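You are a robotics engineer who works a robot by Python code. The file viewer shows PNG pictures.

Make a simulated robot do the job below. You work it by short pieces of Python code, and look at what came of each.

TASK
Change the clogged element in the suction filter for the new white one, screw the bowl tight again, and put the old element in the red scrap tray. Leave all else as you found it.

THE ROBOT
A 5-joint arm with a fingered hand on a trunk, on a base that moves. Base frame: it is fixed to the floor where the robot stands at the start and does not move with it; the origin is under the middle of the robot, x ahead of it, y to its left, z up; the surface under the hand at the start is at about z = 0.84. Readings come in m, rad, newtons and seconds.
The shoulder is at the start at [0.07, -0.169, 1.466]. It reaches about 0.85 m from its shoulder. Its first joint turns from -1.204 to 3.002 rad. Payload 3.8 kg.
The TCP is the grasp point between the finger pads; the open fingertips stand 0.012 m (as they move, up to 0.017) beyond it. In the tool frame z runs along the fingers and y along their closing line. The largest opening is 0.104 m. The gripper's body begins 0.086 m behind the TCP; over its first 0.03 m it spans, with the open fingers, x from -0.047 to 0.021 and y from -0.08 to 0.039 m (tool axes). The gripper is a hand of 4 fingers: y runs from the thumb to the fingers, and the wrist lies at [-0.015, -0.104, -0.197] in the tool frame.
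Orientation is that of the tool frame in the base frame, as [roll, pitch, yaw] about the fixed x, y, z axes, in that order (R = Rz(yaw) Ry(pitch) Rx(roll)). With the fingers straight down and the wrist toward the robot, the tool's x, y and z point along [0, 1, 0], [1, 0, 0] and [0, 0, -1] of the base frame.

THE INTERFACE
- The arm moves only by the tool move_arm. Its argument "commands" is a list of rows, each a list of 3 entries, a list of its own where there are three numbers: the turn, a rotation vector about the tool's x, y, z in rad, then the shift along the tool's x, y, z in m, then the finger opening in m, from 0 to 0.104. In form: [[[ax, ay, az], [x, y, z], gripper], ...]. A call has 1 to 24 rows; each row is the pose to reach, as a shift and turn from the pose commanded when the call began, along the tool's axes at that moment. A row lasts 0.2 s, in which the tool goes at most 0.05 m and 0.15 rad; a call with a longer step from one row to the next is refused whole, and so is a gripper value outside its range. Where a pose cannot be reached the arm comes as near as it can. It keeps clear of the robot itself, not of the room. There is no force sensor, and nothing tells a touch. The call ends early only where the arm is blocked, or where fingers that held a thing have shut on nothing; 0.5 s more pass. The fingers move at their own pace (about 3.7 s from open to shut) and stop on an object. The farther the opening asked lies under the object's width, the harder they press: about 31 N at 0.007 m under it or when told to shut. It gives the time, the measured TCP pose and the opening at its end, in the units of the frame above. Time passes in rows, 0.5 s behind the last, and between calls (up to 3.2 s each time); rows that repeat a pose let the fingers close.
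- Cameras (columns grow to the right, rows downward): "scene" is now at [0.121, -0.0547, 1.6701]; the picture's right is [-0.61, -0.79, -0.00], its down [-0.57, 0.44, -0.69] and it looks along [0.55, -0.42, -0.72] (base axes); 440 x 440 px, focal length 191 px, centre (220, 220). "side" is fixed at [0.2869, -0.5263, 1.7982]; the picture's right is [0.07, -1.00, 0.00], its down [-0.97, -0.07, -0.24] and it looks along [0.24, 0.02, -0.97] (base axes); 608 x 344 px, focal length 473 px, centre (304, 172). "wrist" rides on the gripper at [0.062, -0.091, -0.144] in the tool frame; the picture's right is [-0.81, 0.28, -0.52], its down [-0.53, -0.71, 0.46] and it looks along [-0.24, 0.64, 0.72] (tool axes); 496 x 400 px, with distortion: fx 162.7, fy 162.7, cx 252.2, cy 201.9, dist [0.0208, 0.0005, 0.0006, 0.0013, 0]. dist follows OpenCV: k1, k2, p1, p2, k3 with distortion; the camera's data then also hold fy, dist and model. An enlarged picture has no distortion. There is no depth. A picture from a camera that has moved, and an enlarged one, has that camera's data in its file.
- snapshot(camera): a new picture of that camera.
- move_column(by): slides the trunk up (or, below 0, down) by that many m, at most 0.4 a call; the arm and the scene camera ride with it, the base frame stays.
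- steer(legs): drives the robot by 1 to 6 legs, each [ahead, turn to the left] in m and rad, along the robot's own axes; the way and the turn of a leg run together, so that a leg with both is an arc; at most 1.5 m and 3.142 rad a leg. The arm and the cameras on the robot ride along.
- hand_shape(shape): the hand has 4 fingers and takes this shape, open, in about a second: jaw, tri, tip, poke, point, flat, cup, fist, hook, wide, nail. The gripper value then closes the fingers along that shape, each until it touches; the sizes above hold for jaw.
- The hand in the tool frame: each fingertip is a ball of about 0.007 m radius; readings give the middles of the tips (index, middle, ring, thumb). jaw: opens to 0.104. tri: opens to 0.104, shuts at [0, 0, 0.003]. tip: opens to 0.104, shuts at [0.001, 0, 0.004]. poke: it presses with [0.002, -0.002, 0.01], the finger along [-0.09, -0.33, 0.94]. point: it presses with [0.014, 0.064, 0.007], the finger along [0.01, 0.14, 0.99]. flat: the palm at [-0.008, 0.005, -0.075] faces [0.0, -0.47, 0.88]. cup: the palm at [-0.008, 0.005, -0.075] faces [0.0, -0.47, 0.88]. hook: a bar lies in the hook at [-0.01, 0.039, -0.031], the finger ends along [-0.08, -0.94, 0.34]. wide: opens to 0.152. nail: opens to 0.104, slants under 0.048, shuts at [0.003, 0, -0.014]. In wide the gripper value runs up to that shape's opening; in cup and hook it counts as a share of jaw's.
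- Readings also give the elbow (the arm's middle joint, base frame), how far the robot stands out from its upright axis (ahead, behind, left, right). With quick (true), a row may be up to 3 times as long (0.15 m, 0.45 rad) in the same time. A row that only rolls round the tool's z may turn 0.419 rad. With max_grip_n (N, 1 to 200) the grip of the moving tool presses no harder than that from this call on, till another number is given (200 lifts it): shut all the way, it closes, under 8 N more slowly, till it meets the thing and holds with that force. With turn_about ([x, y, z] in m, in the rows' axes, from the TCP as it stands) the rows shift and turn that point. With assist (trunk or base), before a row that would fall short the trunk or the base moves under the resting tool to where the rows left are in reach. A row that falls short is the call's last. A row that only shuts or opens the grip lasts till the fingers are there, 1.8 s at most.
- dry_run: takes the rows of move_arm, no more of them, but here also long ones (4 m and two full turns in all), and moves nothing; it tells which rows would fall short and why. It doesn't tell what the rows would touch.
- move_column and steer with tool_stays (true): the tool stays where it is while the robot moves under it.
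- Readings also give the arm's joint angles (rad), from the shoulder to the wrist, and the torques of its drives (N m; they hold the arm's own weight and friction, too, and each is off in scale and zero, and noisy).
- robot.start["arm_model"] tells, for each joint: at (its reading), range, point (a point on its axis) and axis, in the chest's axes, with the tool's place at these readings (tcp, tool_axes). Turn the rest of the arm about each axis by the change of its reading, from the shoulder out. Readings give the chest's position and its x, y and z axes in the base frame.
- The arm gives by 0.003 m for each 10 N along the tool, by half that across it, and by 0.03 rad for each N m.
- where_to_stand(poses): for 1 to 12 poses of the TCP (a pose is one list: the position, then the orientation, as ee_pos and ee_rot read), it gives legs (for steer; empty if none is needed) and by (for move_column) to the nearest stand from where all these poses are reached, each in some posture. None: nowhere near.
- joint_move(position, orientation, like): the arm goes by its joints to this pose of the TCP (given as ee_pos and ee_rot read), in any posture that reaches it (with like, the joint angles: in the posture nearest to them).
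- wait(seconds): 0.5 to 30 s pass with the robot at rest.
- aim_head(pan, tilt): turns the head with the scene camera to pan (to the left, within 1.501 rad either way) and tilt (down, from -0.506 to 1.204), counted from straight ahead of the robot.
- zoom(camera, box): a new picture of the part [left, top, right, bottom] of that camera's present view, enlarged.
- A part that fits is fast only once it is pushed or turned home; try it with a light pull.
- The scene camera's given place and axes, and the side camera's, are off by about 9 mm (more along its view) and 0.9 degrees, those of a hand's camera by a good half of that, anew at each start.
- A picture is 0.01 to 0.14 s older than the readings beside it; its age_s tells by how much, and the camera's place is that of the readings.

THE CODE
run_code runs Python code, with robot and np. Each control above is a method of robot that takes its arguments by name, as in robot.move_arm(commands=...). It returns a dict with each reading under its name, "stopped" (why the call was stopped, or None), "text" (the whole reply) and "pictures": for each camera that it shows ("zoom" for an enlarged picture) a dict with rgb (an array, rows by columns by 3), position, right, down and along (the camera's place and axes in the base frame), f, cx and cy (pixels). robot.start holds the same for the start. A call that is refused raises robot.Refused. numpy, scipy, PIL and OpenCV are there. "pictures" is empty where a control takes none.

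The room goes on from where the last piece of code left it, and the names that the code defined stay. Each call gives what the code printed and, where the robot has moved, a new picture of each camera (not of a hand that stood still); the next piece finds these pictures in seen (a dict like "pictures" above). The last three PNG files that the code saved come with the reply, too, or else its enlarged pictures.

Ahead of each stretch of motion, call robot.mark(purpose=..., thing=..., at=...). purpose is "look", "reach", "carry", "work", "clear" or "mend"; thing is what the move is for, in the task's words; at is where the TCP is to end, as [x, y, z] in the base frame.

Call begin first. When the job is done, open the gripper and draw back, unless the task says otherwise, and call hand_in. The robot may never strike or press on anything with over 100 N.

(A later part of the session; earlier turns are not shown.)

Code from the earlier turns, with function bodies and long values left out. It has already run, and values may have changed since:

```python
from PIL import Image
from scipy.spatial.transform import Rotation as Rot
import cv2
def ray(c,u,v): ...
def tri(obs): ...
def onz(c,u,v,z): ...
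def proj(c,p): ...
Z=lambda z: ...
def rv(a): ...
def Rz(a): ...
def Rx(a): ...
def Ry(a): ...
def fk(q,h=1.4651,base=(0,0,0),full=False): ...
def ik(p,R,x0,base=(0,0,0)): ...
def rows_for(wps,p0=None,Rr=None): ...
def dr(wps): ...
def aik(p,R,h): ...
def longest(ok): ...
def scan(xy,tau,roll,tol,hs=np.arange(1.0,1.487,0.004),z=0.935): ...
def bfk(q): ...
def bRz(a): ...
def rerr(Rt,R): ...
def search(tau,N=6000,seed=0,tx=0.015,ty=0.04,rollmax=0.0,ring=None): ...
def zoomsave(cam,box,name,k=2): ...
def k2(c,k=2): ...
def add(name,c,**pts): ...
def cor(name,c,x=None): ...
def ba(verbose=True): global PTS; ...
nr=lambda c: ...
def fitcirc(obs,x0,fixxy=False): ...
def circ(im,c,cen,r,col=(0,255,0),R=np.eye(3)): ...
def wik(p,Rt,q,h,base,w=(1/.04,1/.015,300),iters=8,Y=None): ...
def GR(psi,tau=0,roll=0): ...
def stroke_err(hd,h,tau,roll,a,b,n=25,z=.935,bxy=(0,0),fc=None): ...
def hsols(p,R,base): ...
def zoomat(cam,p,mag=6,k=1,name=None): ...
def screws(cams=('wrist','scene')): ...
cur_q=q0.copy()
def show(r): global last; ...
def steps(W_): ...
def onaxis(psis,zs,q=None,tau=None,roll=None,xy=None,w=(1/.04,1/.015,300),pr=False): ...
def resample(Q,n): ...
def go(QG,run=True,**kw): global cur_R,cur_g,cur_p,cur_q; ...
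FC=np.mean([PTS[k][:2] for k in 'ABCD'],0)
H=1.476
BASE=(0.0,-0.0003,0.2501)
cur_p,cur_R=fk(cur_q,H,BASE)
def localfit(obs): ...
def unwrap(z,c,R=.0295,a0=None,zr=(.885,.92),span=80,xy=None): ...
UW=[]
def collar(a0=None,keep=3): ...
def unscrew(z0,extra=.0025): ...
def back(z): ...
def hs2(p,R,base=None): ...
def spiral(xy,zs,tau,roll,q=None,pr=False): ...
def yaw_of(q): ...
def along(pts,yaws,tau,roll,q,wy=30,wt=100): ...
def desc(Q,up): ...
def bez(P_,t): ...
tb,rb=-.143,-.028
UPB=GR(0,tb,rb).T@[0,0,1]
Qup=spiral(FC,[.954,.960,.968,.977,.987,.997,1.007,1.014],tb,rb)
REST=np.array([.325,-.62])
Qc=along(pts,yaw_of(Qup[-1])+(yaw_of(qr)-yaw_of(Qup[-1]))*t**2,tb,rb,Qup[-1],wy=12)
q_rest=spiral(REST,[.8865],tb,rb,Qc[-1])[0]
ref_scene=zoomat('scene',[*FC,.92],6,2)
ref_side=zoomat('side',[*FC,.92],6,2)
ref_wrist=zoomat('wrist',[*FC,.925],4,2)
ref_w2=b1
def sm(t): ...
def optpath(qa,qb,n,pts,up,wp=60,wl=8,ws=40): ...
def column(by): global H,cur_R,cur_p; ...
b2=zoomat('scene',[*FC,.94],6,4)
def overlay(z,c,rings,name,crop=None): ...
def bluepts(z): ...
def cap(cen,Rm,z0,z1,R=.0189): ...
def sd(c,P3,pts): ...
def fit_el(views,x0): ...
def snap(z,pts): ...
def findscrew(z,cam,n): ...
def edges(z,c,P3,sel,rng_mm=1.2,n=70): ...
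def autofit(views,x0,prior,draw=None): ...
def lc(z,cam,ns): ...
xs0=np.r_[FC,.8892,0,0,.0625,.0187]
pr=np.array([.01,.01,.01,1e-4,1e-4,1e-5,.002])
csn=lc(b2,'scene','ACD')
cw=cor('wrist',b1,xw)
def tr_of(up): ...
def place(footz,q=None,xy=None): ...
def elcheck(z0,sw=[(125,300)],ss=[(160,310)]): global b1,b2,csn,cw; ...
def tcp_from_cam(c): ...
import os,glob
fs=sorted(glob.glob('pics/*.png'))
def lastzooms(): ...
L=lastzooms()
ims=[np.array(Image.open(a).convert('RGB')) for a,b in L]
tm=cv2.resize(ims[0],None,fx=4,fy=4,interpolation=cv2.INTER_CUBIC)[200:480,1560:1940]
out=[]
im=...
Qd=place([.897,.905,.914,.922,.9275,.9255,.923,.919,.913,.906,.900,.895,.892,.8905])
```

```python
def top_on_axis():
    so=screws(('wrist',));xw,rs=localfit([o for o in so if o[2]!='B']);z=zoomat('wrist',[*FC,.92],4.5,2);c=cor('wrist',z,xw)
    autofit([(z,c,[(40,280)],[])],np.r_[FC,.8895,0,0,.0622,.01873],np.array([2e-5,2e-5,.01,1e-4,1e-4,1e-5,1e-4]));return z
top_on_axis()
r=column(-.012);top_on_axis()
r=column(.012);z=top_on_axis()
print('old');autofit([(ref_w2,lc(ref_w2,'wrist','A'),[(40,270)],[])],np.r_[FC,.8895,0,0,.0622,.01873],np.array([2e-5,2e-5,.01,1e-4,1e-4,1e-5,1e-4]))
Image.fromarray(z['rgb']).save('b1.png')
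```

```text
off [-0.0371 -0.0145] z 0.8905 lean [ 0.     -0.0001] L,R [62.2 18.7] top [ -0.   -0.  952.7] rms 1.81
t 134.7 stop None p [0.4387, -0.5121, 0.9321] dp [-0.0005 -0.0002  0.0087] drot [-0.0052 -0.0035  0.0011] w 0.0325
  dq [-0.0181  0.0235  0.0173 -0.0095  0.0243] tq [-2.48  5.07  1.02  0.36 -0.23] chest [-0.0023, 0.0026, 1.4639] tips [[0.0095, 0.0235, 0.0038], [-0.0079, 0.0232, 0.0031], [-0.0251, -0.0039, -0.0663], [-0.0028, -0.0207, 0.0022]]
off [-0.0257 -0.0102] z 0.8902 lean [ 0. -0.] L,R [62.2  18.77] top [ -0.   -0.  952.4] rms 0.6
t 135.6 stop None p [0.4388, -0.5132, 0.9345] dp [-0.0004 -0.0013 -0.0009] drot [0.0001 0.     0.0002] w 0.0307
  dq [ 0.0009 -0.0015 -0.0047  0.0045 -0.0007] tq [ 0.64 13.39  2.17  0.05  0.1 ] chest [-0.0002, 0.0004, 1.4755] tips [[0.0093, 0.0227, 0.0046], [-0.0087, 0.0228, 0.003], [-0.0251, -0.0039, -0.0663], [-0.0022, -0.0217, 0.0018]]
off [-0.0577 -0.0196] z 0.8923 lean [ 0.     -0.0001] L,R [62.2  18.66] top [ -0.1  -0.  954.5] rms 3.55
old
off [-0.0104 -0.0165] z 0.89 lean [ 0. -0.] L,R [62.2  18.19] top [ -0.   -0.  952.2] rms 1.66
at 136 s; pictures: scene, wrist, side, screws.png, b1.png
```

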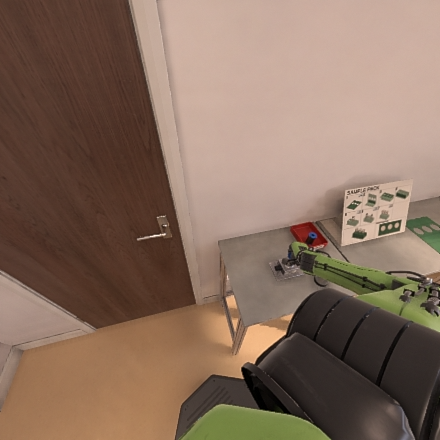

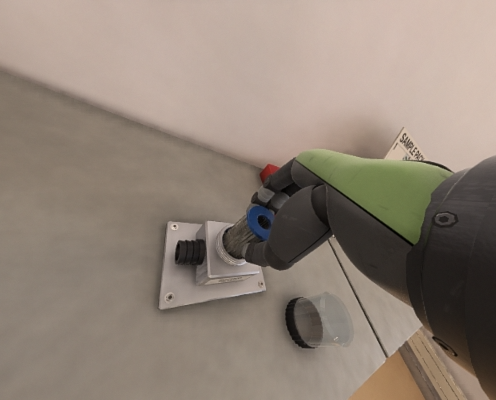

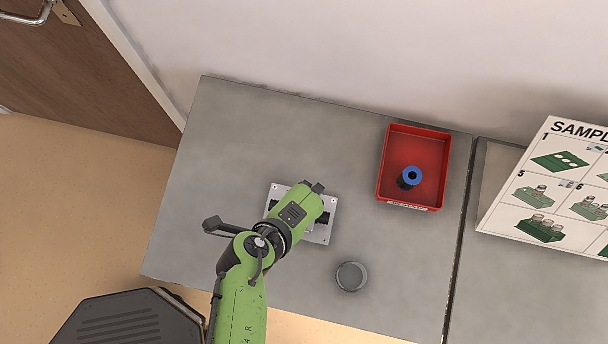

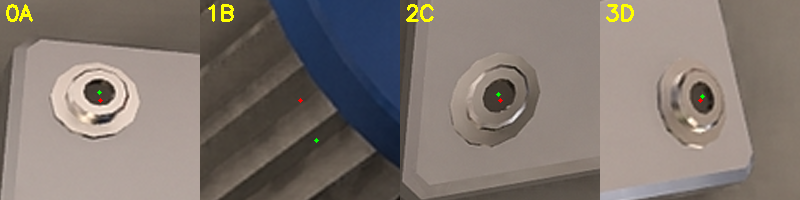

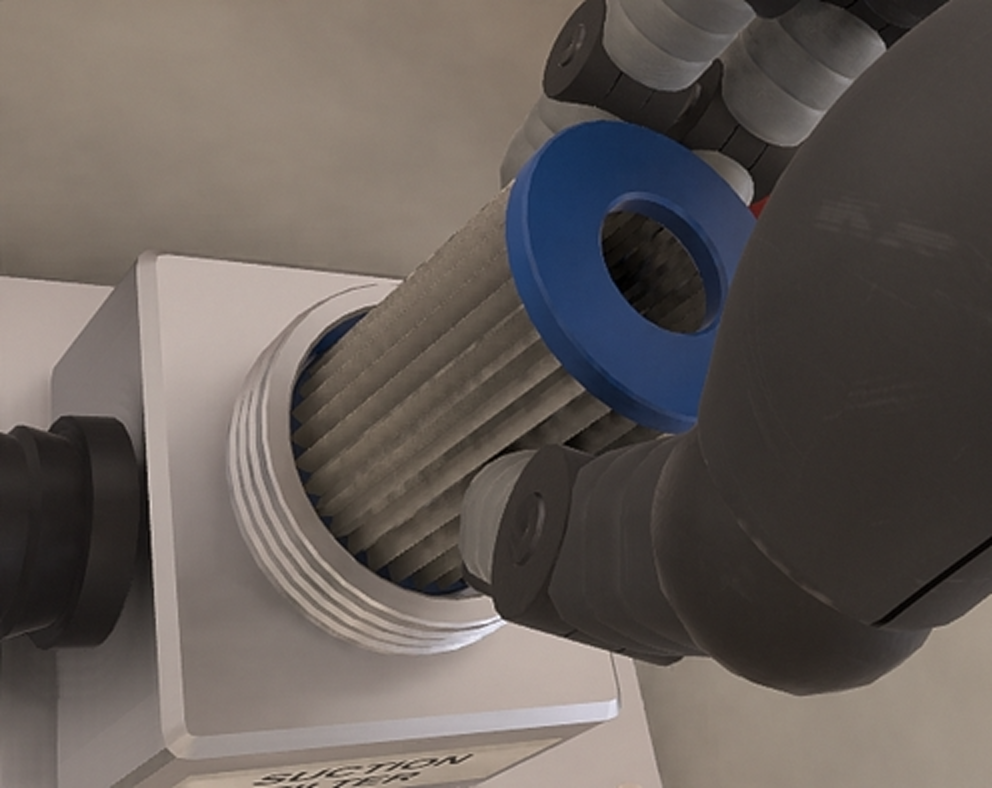

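```python
q_dn,e,_=wik(cur_p-[0,0,.0035],cur_R,cur_q,H,BASE,w=(100,100,50));print(e,yaw_of(cur_q),cur_p)
robot.mark(purpose='work',thing='new white element (set home)',at=(cur_p-[0,0,.0035]).tolist())
r=go([(q_dn,.024)])
Qo=[];q=q_dn;y0=yaw_of(q_dn)
for i,z in enumerate([.936,.942,.949,.958,.968,.979]):
    q,e,_=wik([FC[0]-.0005,FC[1],z],GR(y0+(0.1-y0)*(i+1)/6,-.135,0),q,H,BASE,w=(100,100,100),iters=30);Qo.append(q)
Qb=spiral(REST,[.934,.918,.904,.894,.888],tb,rb,q_rest)
n=7;t=np.linspace(0,1,n+1)[1:-1]
Qm=optpath(Qo[-1],Qb[0],n,bez([[*FC,.979],[FC[0]-.01,FC[1]-.01,1.015],[*REST,.985],[*REST,.934]],t),UPB,wp=400)
desc(Qo+Qm+Qb[1:],UPB)
robot.mark(purpose='reach',thing='filter bowl',at=[.325,-.62,.888])
r=go([(cur_q,.056)]+[(q,.074) for q in Qo+Qm+Qb[1:]])
n1=zoomat('scene',[*FC,.92],6,2);n2=zoomat('side',[*FC,.92],6,2);n3=zoomat('wrist',[*FC,.925],4,2)
for a,b in ((ref_scene,ref_side),(n1,n2)):
    autofit([(a,lc(a,'scene','ACD'),[(0,200)],[]),(b,lc(b,'side','ABC'),[(0,180)],[])],xs0,pr)
Image.fromarray(np.hstack([ref_wrist['rgb'][:,150:850],n3['rgb'][:,150:850]])).save('cmp.png')
b1=zoomat('wrist',[*REST,.865],4.5,2,'b1')
```

```text
[-0.0001  0.001  -0.    ] -0.654890243327168 [ 0.4392 -0.5119  0.9354]
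1 rows [0.003 0.001] every row is in reach
t 136.3 stop None p [0.4383, -0.5122, 0.9315] dp [-0.0009 -0.0003 -0.0004] drot [-0.0006  0.0006  0.0002] w 0.0316
  dq [-0.0025  0.0033 -0.0016  0.0045  0.0037] tq [-0.71 11.24  1.6  -0.03  0.03] chest [0.0001, 0.0006, 1.4757] tips [[0.0093, 0.0227, 0.0046], [-0.0087, 0.0228, 0.003], [-0.0251, -0.0039, -0.0663], [-0.0022, -0.0217, 0.0018]]
  !! ["joints allow a turn about the tool's z of: [0.349, -0.175]"]
[ 0.4401 -0.5128  0.936 ] yaw -0.53 lean 0.029 [-0.58  0.99  1.37 -0.43  1.5 ]
[ 0.4401 -0.5128  0.942 ] yaw -0.40 lean 0.029 [-0.62  1.03  1.35 -0.3   1.47]
[ 0.4401 -0.5128  0.949 ] yaw -0.28 lean 0.029 [-0.66  1.08  1.33 -0.17  1.43]
[ 0.4401 -0.5128  0.958 ] yaw -0.15 lean 0.029 [-0.69  1.12  1.3  -0.04  1.39]
[ 0.4401 -0.5128  0.968 ] yaw -0.03 lean 0.028 [-0.72  1.16  1.27  0.09  1.35]
[ 0.4401 -0.5128  0.979 ] yaw 0.10 lean 0.025 [-0.75  1.21  1.23  0.22  1.31]
[ 0.4315 -0.5223  0.9892] yaw 0.19 lean 0.041 [-0.79  1.25  1.17  0.36  1.3 ]
[ 0.4141 -0.5386  0.9934] yaw 0.24 lean 0.059 [-0.82  1.27  1.1   0.48  1.28]
[ 0.3915 -0.5594  0.9914] yaw 0.25 lean 0.073 [-0.84  1.25  1.02  0.57  1.26]
[ 0.3677 -0.5811  0.9838] yaw 0.21 lean 0.072 [-0.84  1.21  0.94  0.61  1.24]
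[ 0.3465 -0.6007  0.9711] yaw 0.14 lean 0.058 [-0.8   1.15  0.86  0.62  1.22]
[ 0.3313 -0.6146  0.9541] yaw 0.05 lean 0.032 [-0.74  1.08  0.78  0.61  1.2 ]
[ 0.325 -0.62   0.934] yaw -0.04 lean 0.000 [-0.66  1.    0.71  0.59  1.18]
[ 0.325 -0.62   0.918] yaw -0.13 lean 0.000 [-0.62  0.96  0.71  0.51  1.19]
[ 0.325 -0.62   0.904] yaw -0.21 lean 0.000 [-0.58  0.93  0.69  0.45  1.2 ]
[ 0.325 -0.62   0.894] yaw -0.26 lean 0.000 [-0.54  0.9   0.68  0.41  1.21]
[ 0.325 -0.62   0.888] yaw -0.30 lean 0.000 [-0.52  0.89  0.66  0.38  1.21]
18 rows [0.033 0.126] every row is in reach
t 141.2 stop None p [0.3238, -0.6209, 0.8869] dp [-0.0012 -0.0009 -0.0011] drot [-0.001  -0.0023  0.0003] w 0.073
  dq [ 0.0046 -0.0012 -0.009   0.0065 -0.0045] tq [-2.75 14.51 -0.01  0.24  0.  ] chest [0.0002, -0.0, 1.4756] tips [[0.0089, 0.0434, 0.004], [-0.0083, 0.0445, 0.0036], [-0.0251, -0.0066, -0.0565], [0.0003, -0.0442, 0.0029]]
  !! ["joints allow a turn about the tool's z of: [0.0, 0.0]"]
off [-0.0607 -0.135 ] z 0.8893 lean [-0. -0.] L,R [62.5 18.8] top [ -0.1  -0.1 951.8] rms 1.0
off [-0.3181 -0.5506] z 0.8891 lean [-0. -0.] L,R [62.5  18.95] top [ -0.3  -0.6 951.6] rms 1.67
at 141 s; pictures: scene, wrist, side, cmp.png, b1.png
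```

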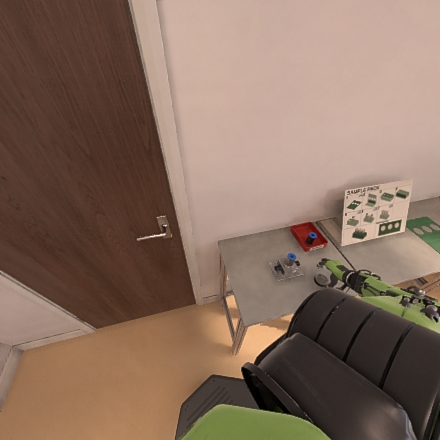

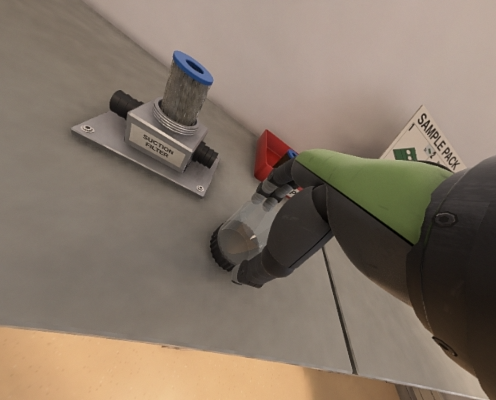

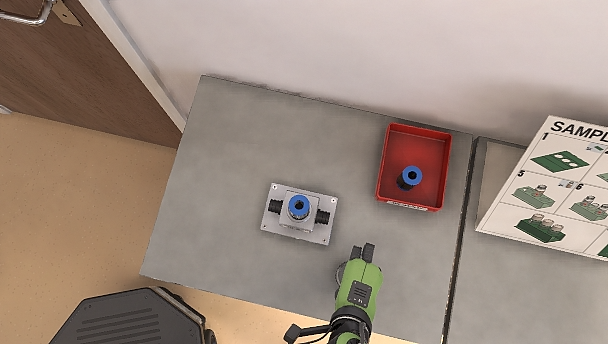

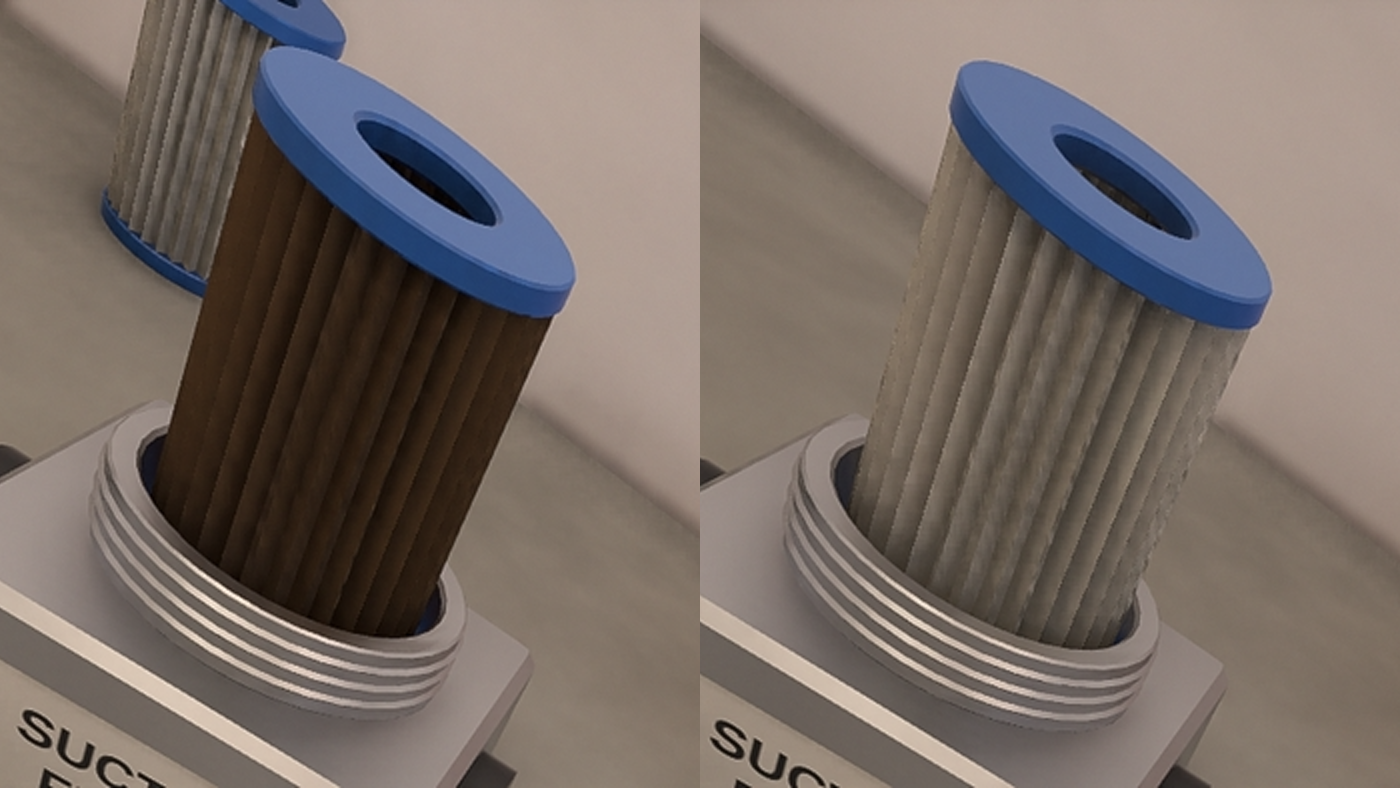

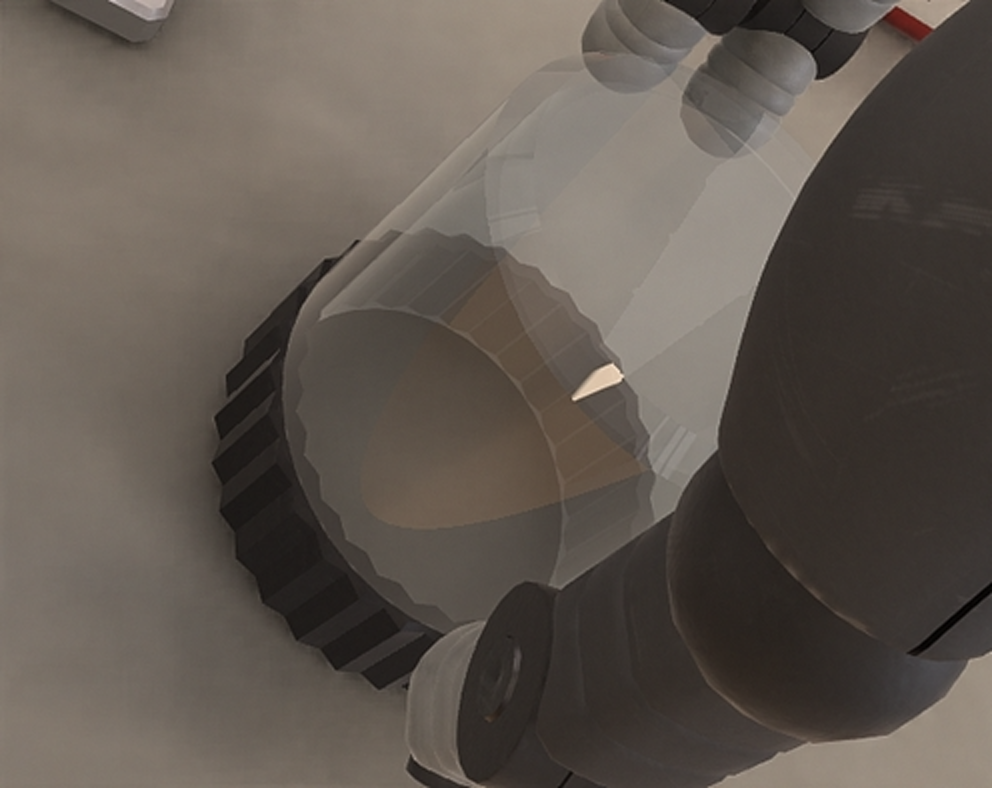

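```python
pre_b=b1
robot.mark(purpose='carry',thing='filter bowl, back onto the filter',at=[float(FC[0]),float(FC[1]),.947])
Qb2=Qc[::-1][1:]+[Qup[-1]]+spiral(FC,[1.007],tb,rb,Qup[-1])
r=go([(cur_q,.04)]+[(q,.04) for q in Qb2],max_grip_n=16)
```

```text
14 rows [0.027 0.116] every row is in reach
t 145.2 stop None p [0.4409, -0.5138, 1.0067] dp [ 0.0003 -0.001  -0.0003] drot [ 0.001  -0.0034 -0.0013] w 0.0486
  dq [ 0.002  -0.0022 -0.0055  0.0072 -0.0012] tq [ 1.6  12.97 -0.7   0.42 -0.01] chest [0.0007, -0.0002, 1.476] tips [[0.0086, 0.0319, 0.0037], [-0.0091, 0.0322, 0.0049], [-0.0245, -0.0049, -0.0643], [-0.0006, -0.0349, 0.0023]]
  !! ["joints allow a turn about the tool's z of: [0.0, 0.0]"]
at 145 s; pictures: scene, wrist, side
```

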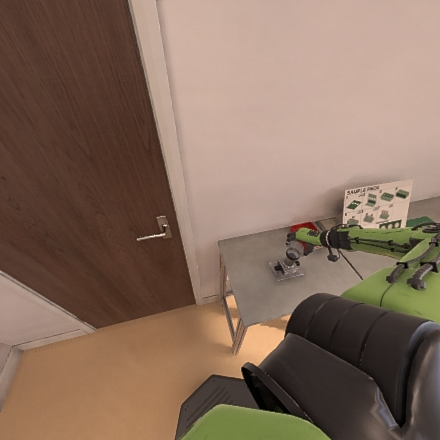

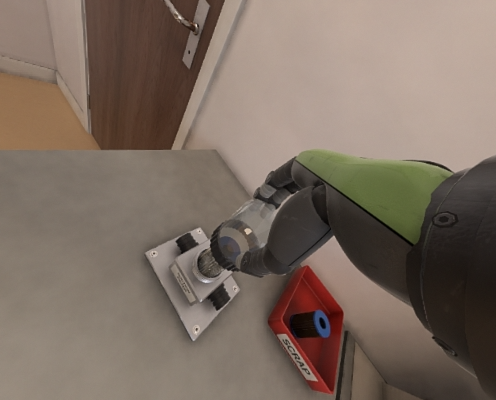

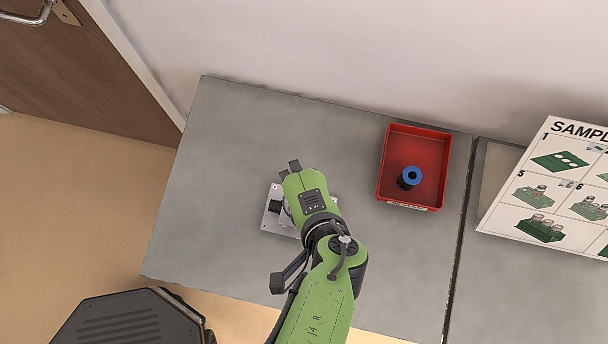

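```python
def tocam(z,f=1600,cx=480,cy=80,size=(800,700)):
    s=f/z['f'];M=np.array([[s,0,cx-s*z['cx']+.5*s-.5],[0,s,cy-s*z['cy']+.5*s-.5]]);return cv2.warpAffine(z['rgb'],M,size,flags=cv2.INTER_CUBIC)
def grid(c):
    c=np.clip((c.astype(float)-20)*1.7,0,255).astype('u1')
    for k in range(0,c.shape[1],100): c[::6,k]=(0,255,0)
    for k in range(0,c.shape[0],100): c[k,::6]=(0,255,0)
    return c
def bowlcheck(z0):
    global b1,b2,cw,csn
    so=screws();xw,rs=localfit(so[:4]);print(rs.round(1))
    b1=zoomat('wrist',[*FC,z0+.02],4,2);b2=zoomat('scene',[*FC,z0+.02],6,4);cw=cor('wrist',b1,xw);csn=cor('scene',b2,localfit(so[4:])[0])
    rings=[([*FC,z0+.0685],.0249),([*FC,z0],.0295),([*FC,z0+.016],.0295),([*FC,.9516],.0183)]
    overlay(b1,cw,rings,'b1');overlay(b2,csn,rings,'b2',(560,560,1200,1200))
    p,R=tcp_from_cam(cw);print('hand off',p-cur_p,Rot.from_matrix(R@cur_R.T).as_rotvec())
bowlcheck(.960)
Image.fromarray(np.hstack([grid(tocam(pre_b)),grid(tocam(b1))])).save('cmp.png')
```

```text
[ 0.4 -0.1 -0.3 -0.8  0.1  0.4 -0.1  0.1]
hand off [ 0.001  -0.001  -0.0006] [ 0.0011 -0.0055  0.0036]
at 145 s; pictures: b1.png, b2.png, cmp.png
```

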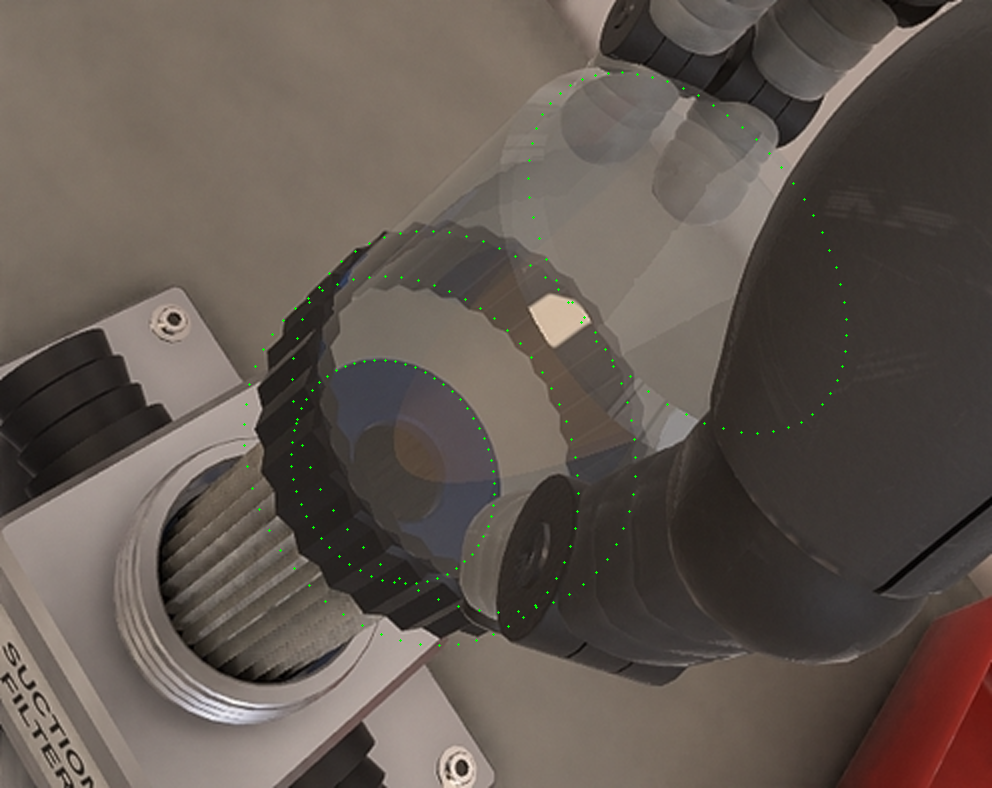

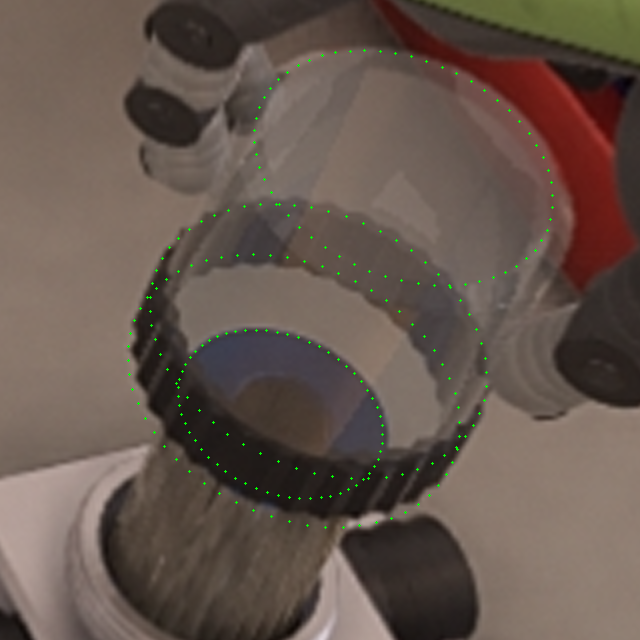

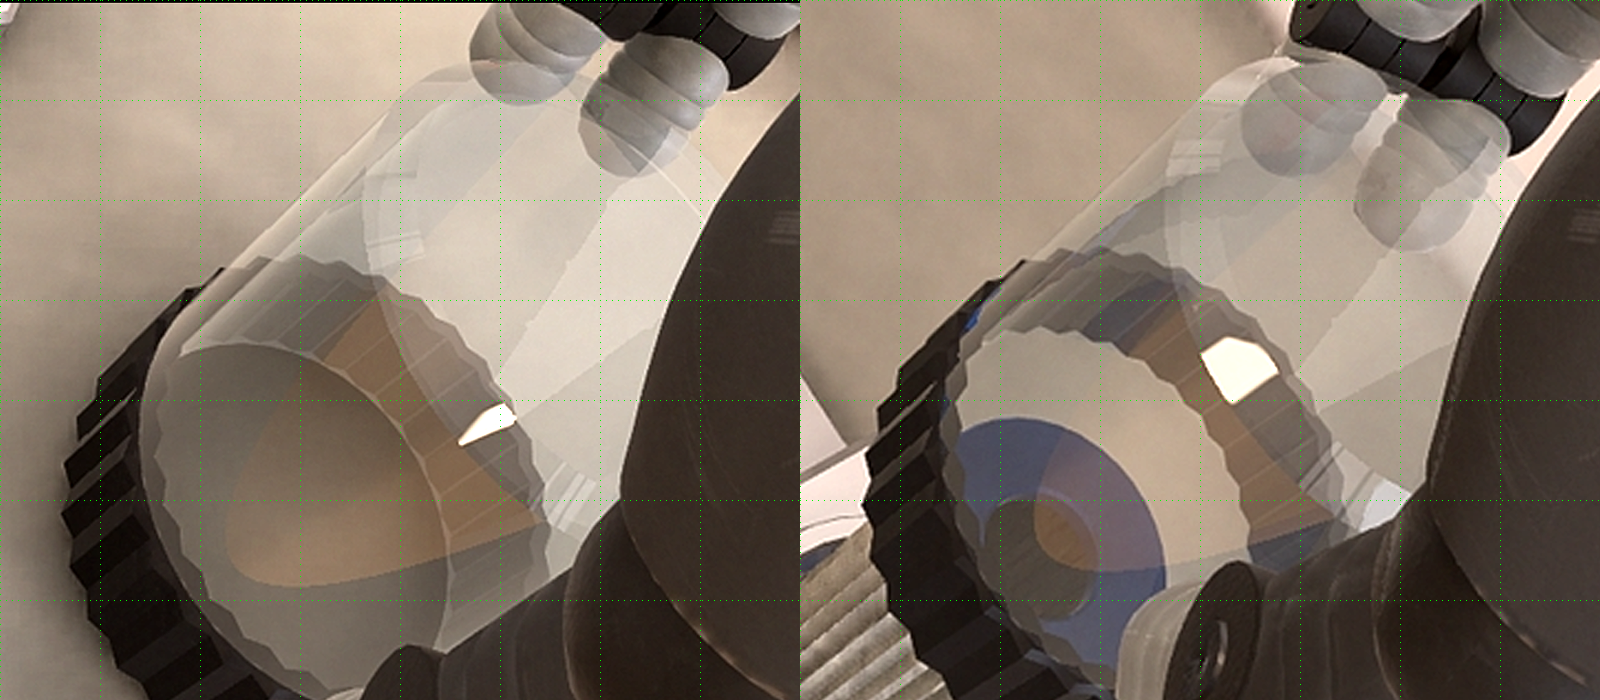

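```python
tb2,rb2=-.135,-.025;XYB=FC+[-.0006,.0004]
Qd=spiral(XYB,[.999,.990,.981,.972,.964,.957,.952],tb2,rb2);desc(Qd,UPB)
r=go([(q,.04) for q in Qd])
```

```text
[ 0.44   -0.5124  0.999 ] yaw 0.31 lean 0.009 [-0.8   1.28  1.19  0.41  1.23]
[ 0.44   -0.5124  0.99  ] yaw 0.23 lean 0.009 [-0.78  1.25  1.21  0.32  1.25]
[ 0.44   -0.5124  0.981 ] yaw 0.14 lean 0.009 [-0.76  1.22  1.24  0.23  1.28]
[ 0.44   -0.5124  0.972 ] yaw 0.05 lean 0.009 [-0.74  1.18  1.26  0.13  1.31]
[ 0.44   -0.5124  0.964 ] yaw -0.04 lean 0.009 [-0.71  1.15  1.29  0.04  1.33]
[ 0.44   -0.5124  0.957 ] yaw -0.13 lean 0.009 [-0.69  1.12  1.31 -0.06  1.36]
[ 0.44   -0.5124  0.952 ] yaw -0.20 lean 0.009 [-0.67  1.09  1.33 -0.13  1.38]
7 rows [0.009 0.094] every row is in reach
t 147.0 stop None p [0.4406, -0.5139, 0.9517] dp [ 0.0006 -0.0015 -0.0003] drot [ 0.0036 -0.0013 -0.0057] w 0.0486
  dq [-0.0022  0.004  -0.0004 -0.0011  0.0098] tq [ 1.3  12.56  1.01  0.25 -0.04] chest [0.0007, -0.0, 1.476] tips [[0.0086, 0.0319, 0.0037], [-0.0091, 0.0322, 0.0049], [-0.0245, -0.0049, -0.0643], [-0.0006, -0.0349, 0.0023]]
  !! ["joints allow a turn about the tool's z of: [0.0, 0.0]"]
at 147 s; pictures: scene, wrist, side
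```

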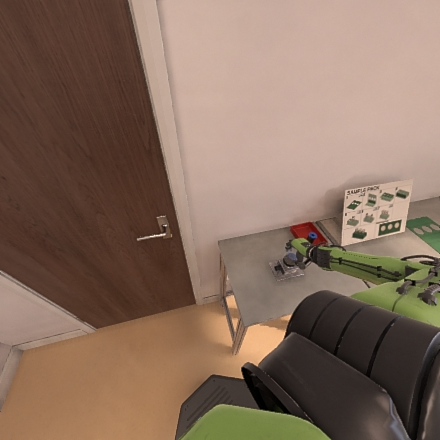

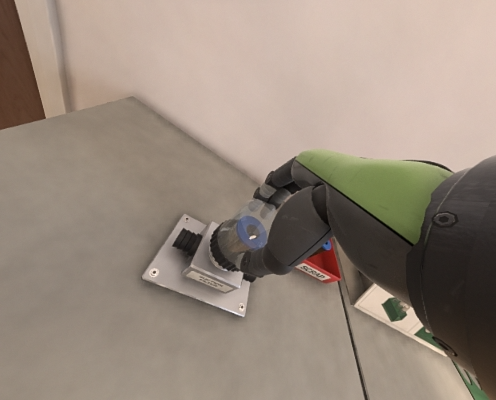

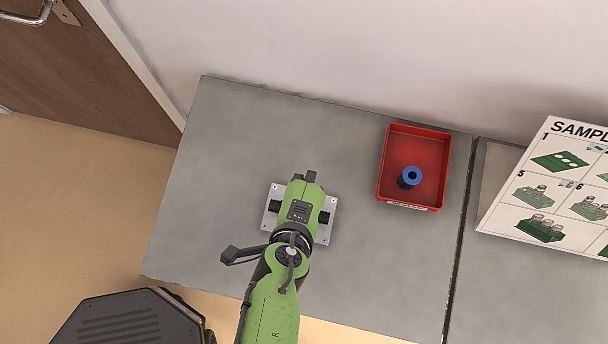

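```python
bowlcheck(.906)
Image.fromarray(np.vstack([unwrap(UW[-2][0],UW[-2][1],a0=140,zr=(.89,.93)),unwrap(UW[-1][0],UW[-1][1],a0=140,zr=(.89,.93)),unwrap(b1,cw,a0=140,zr=(.89,.93))])).save('unwrap.png')
```

```text
[  0.3   0.4 -17.5   8.3  -0.4   0.    0.3  -0.4]
hand off [ 0.0007 -0.0017 -0.0003] [-0.0017  0.0011 -0.0023]
at 147 s; pictures: b1.png, b2.png, unwrap.png
```

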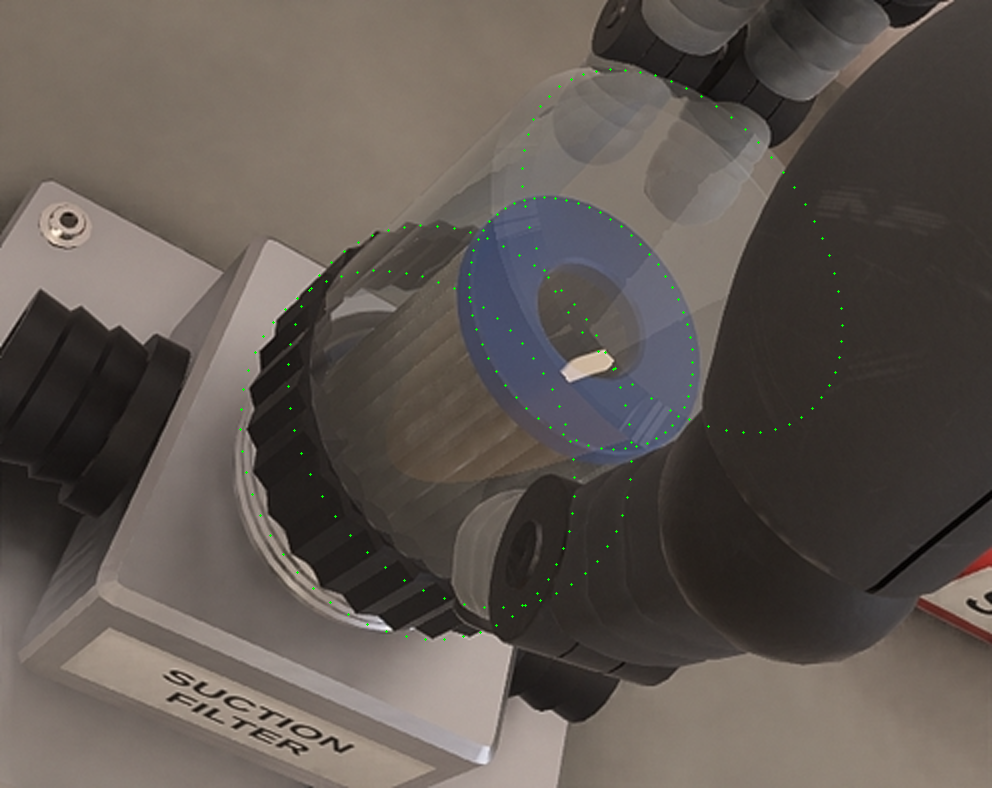

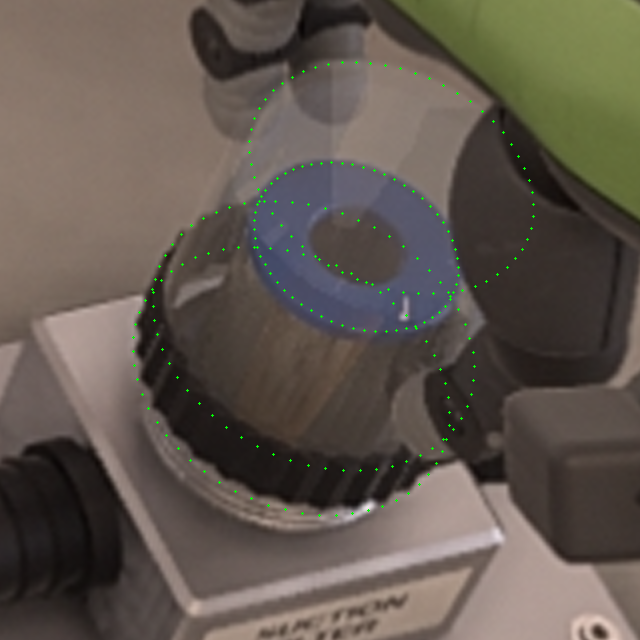

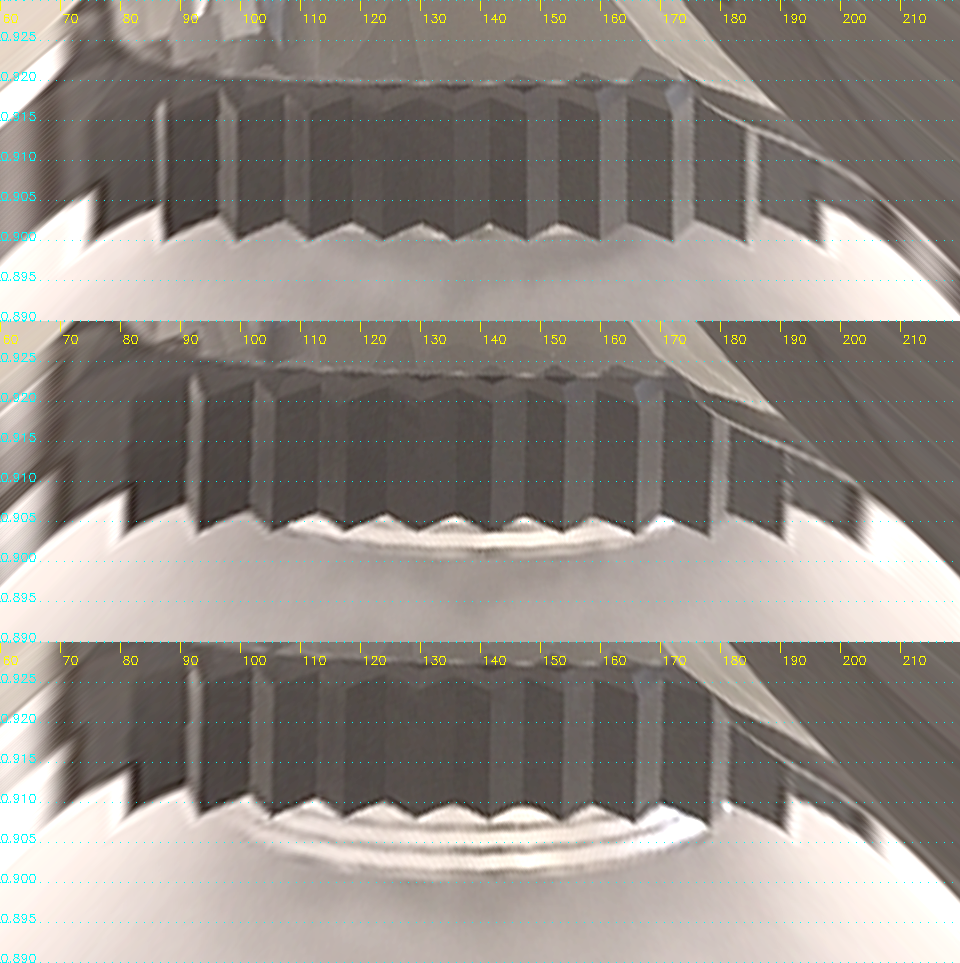

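```python
XYB=FC+[-.0008,.0009]
robot.mark(purpose='work',thing='filter bowl (screw on)',at=[float(FC[0]),float(FC[1]),.9425])
ps=np.r_[-.49,-.53,-.56,-.59,-.66,np.linspace(-.76,-2.65,16)];zs=np.r_[.9495,.947,.945,.9436,.9434,np.linspace(.9433,.9424,16)]
Q=onaxis(ps,zs,tau=-.139,roll=-.025,xy=XYB,w=(1/.025,1/.015,300),pr=True)
r=go([(q,.04) for q in Q]);collar(keep=2)
```

```text
-0.49 0.9495 [-0.6599  1.0792  1.3345 -0.1693  1.3939] [0.0013 0.0042 0.    ]
-0.53 0.947 [-0.6478  1.0653  1.3426 -0.2113  1.405 ] [0.001  0.0042 0.    ]
-0.56 0.945 [-0.6376  1.0539  1.3476 -0.2423  1.4121] [0.0007 0.0039 0.    ]
-0.59 0.9436 [-0.6294  1.0451  1.3541 -0.274   1.4221] [0.0006 0.0042 0.    ]
-0.66 0.9434 [-0.6204  1.0367  1.379  -0.3531  1.4604] [0.0001 0.0063 0.    ]
-0.76 0.9433 [-0.6021  1.0209  1.41   -0.4641  1.5093] [-0.0006  0.0055 -0.    ]
-0.89 0.9432 [-0.57    0.995   1.4399 -0.5995  1.5619] [-0.0001  0.0006 -0.    ]
-1.01 0.9432 [-0.5286  0.9639  1.4595 -0.7308  1.6054] [ 0.0011 -0.006   0.    ]
-1.14 0.9431 [-0.4784  0.9295  1.4683 -0.8585  1.6409] [ 0.0014 -0.012   0.    ]
-1.26 0.9431 [-0.4211  0.894   1.4653 -0.9813  1.6711] [ 0.0006 -0.016   0.    ]
-1.39 0.943 [-0.3586  0.8595  1.4503 -1.097   1.6999] [-0.0008 -0.0176  0.    ]
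-1.52 0.9429 [-0.293   0.8274  1.4235 -1.2036  1.7306] [-0.0019 -0.017  -0.    ]
-1.64 0.9429 [-0.2259  0.7984  1.3856 -1.3003  1.7654] [-0.0023 -0.0151 -0.    ]
-1.77 0.9428 [-0.1577  0.7727  1.3373 -1.387   1.8047] [-0.0022 -0.0126 -0.    ]
-1.89 0.9428 [-0.0884  0.7499  1.2786 -1.4638  1.8482] [-0.0018 -0.0103 -0.    ]
-2.02 0.9427 [-0.0176  0.73    1.209  -1.5307  1.8954] [-0.0015 -0.0086 -0.    ]
-2.15 0.9426 [ 0.0557  0.7127  1.1276 -1.5871  1.9458] [-0.0013 -0.008  -0.    ]
-2.27 0.9426 [ 0.1326  0.6979  1.0327 -1.6322  1.9986] [-0.0014 -0.0081  0.    ]
-2.4 0.9425 [ 0.215   0.6858  0.9212 -1.6638  2.0532] [-0.0017 -0.0085  0.    ]
-2.52 0.9425 [ 0.3057  0.6767  0.7886 -1.6781  2.1087] [-0.0022 -0.0074 -0.    ]
-2.65 0.9424 [ 0.4076  0.6716  0.6297 -1.6685  2.1662] [-0.0008 -0.0016 -0.    ]
21 rows [0.003 0.126] every row is in reach
t 151.7 stop None p [0.441, -0.512, 0.9433] dp [ 0.0012 -0.0001  0.0009] drot [ 0.0037 -0.0035 -0.0005] w 0.0496
  dq [ 0.0074  0.0004 -0.0087  0.0035 -0.0022] tq [ 8.49  9.2   3.09 -0.45  0.01] chest [0.0004, 0.0002, 1.476] tips [[0.0086, 0.0331, 0.0042], [-0.0085, 0.0317, 0.0032], [-0.0251, -0.0036, -0.0656], [-0.001, -0.0333, 0.0025]]
  !! ["joints allow a turn about the tool's z of: [0.0, -0.175]"]
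local [-0.0001  0.0004  0.0001 -0.0005  0.0002 -0.0002] [ -0.1   0.    0.1   0.2  -0.   -0.1  14.6 -11.2]
at 152 s; pictures: scene, wrist, side, screws.png, col.png, unwrap.png
```

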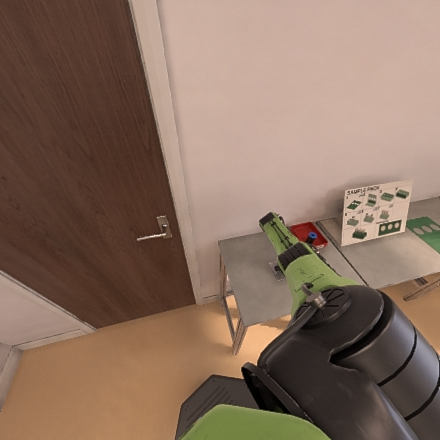

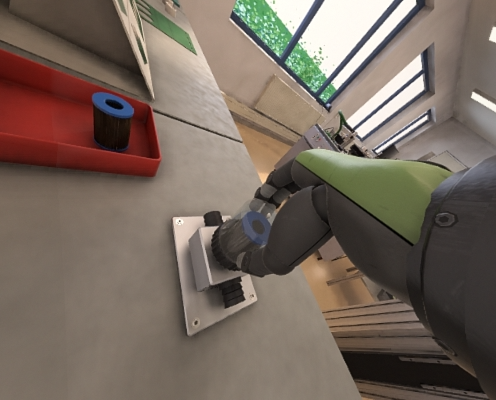

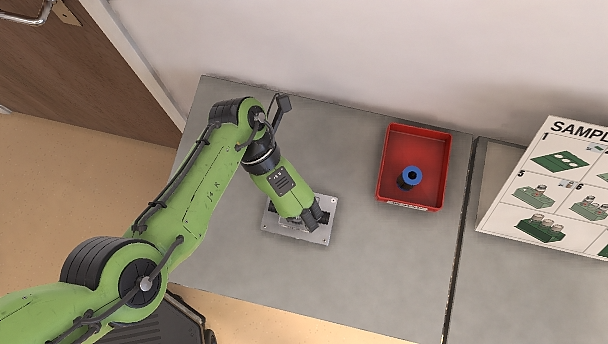

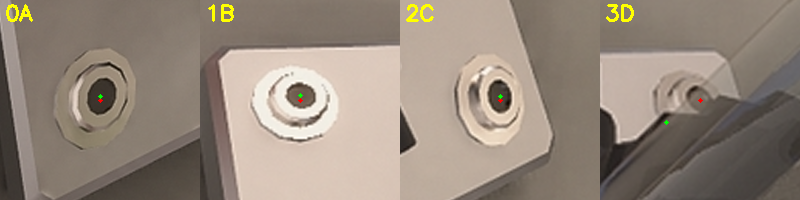

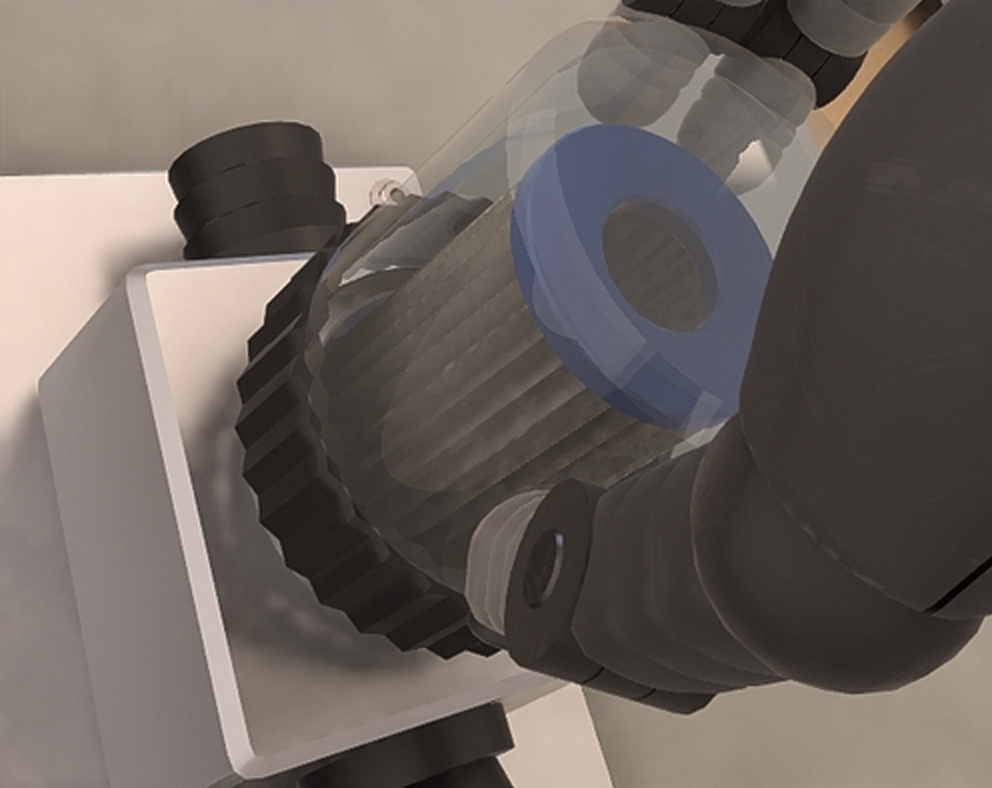

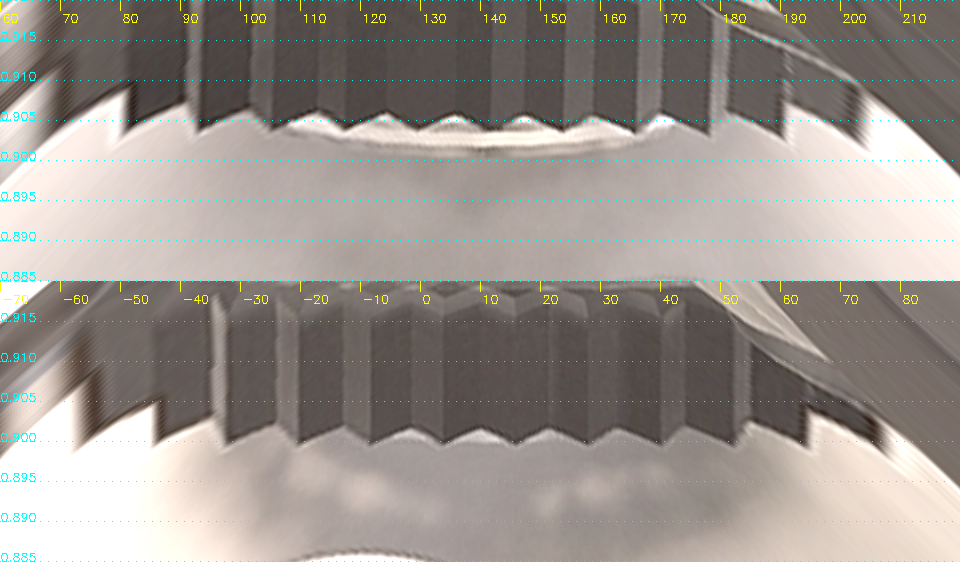

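```python
XYB=FC+[-.0007,.0004];TAU,ROLL=-.146,-.027
def screw(z0,end=-2.65,**kw):
    robot.mark(purpose='work',thing='filter bowl (screw on)',at=[float(FC[0]),float(FC[1]),z0-.0012])
    Q=onaxis(np.linspace(yaw_of(cur_q)-BASE[2],-.45,17)[1:],z0,xy=XYB)
    go([(cur_q,.068)]+[(q,.068) for q in Q])
    ps=np.r_[-.52,np.linspace(-.64,end,16)]
    Q=onaxis(ps,z0+(ps+.45)/2.2*.0012,xy=XYB)
    return go([(cur_q,.04)]+[(q,.04) for q in Q],**kw)
r=screw(.9455);collar(keep=2)
```

```text
17 rows [0.003 0.138] every row is in reach
t 156.4 stop None p [0.4405, -0.5138, 0.9451] dp [ 0.0006 -0.0014 -0.0004] drot [-0.0011 -0.001   0.0011] w 0.0672
  dq [ 0.0007  0.0014 -0.0006 -0.0003 -0.0022] tq [ 0.51 11.55  0.83  0.26  0.01] chest [0.0007, -0.0001, 1.476] tips [[0.0086, 0.041, 0.0038], [-0.0091, 0.0403, 0.0033], [-0.0244, -0.007, -0.0548], [0.0007, -0.0422, 0.0031]]
  !! ["joints allow a turn about the tool's z of: [0.0, 0.0]"]
18 rows [0.    0.134] every row is in reach
t 160.8 stop None p [0.4408, -0.5107, 0.9447] dp [0.0009 0.0017 0.0004] drot [ 0.001  -0.0004  0.0019] w 0.0491
  dq [ 0.0012 -0.0016  0.0007 -0.0003 -0.0013] tq [ 8.97 12.26  4.61  0.16  0.19] chest [0.0001, 0.0007, 1.4753] tips [[0.0073, 0.0331, 0.0046], [-0.0103, 0.0326, 0.0036], [-0.0266, -0.0034, -0.0657], [0.001, -0.0331, 0.0025]]
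  !! ["joints allow a turn about the tool's z of: [0.0, -0.175]"]
local [-0.0004  0.0008  0.0002 -0.0008  0.0003 -0.0003] [-0.4  0.  -0.1  1.8  0.  -0.5  0.9  0.1]
at 161 s; pictures: scene, wrist, side, screws.png, col.png, unwrap.png
```

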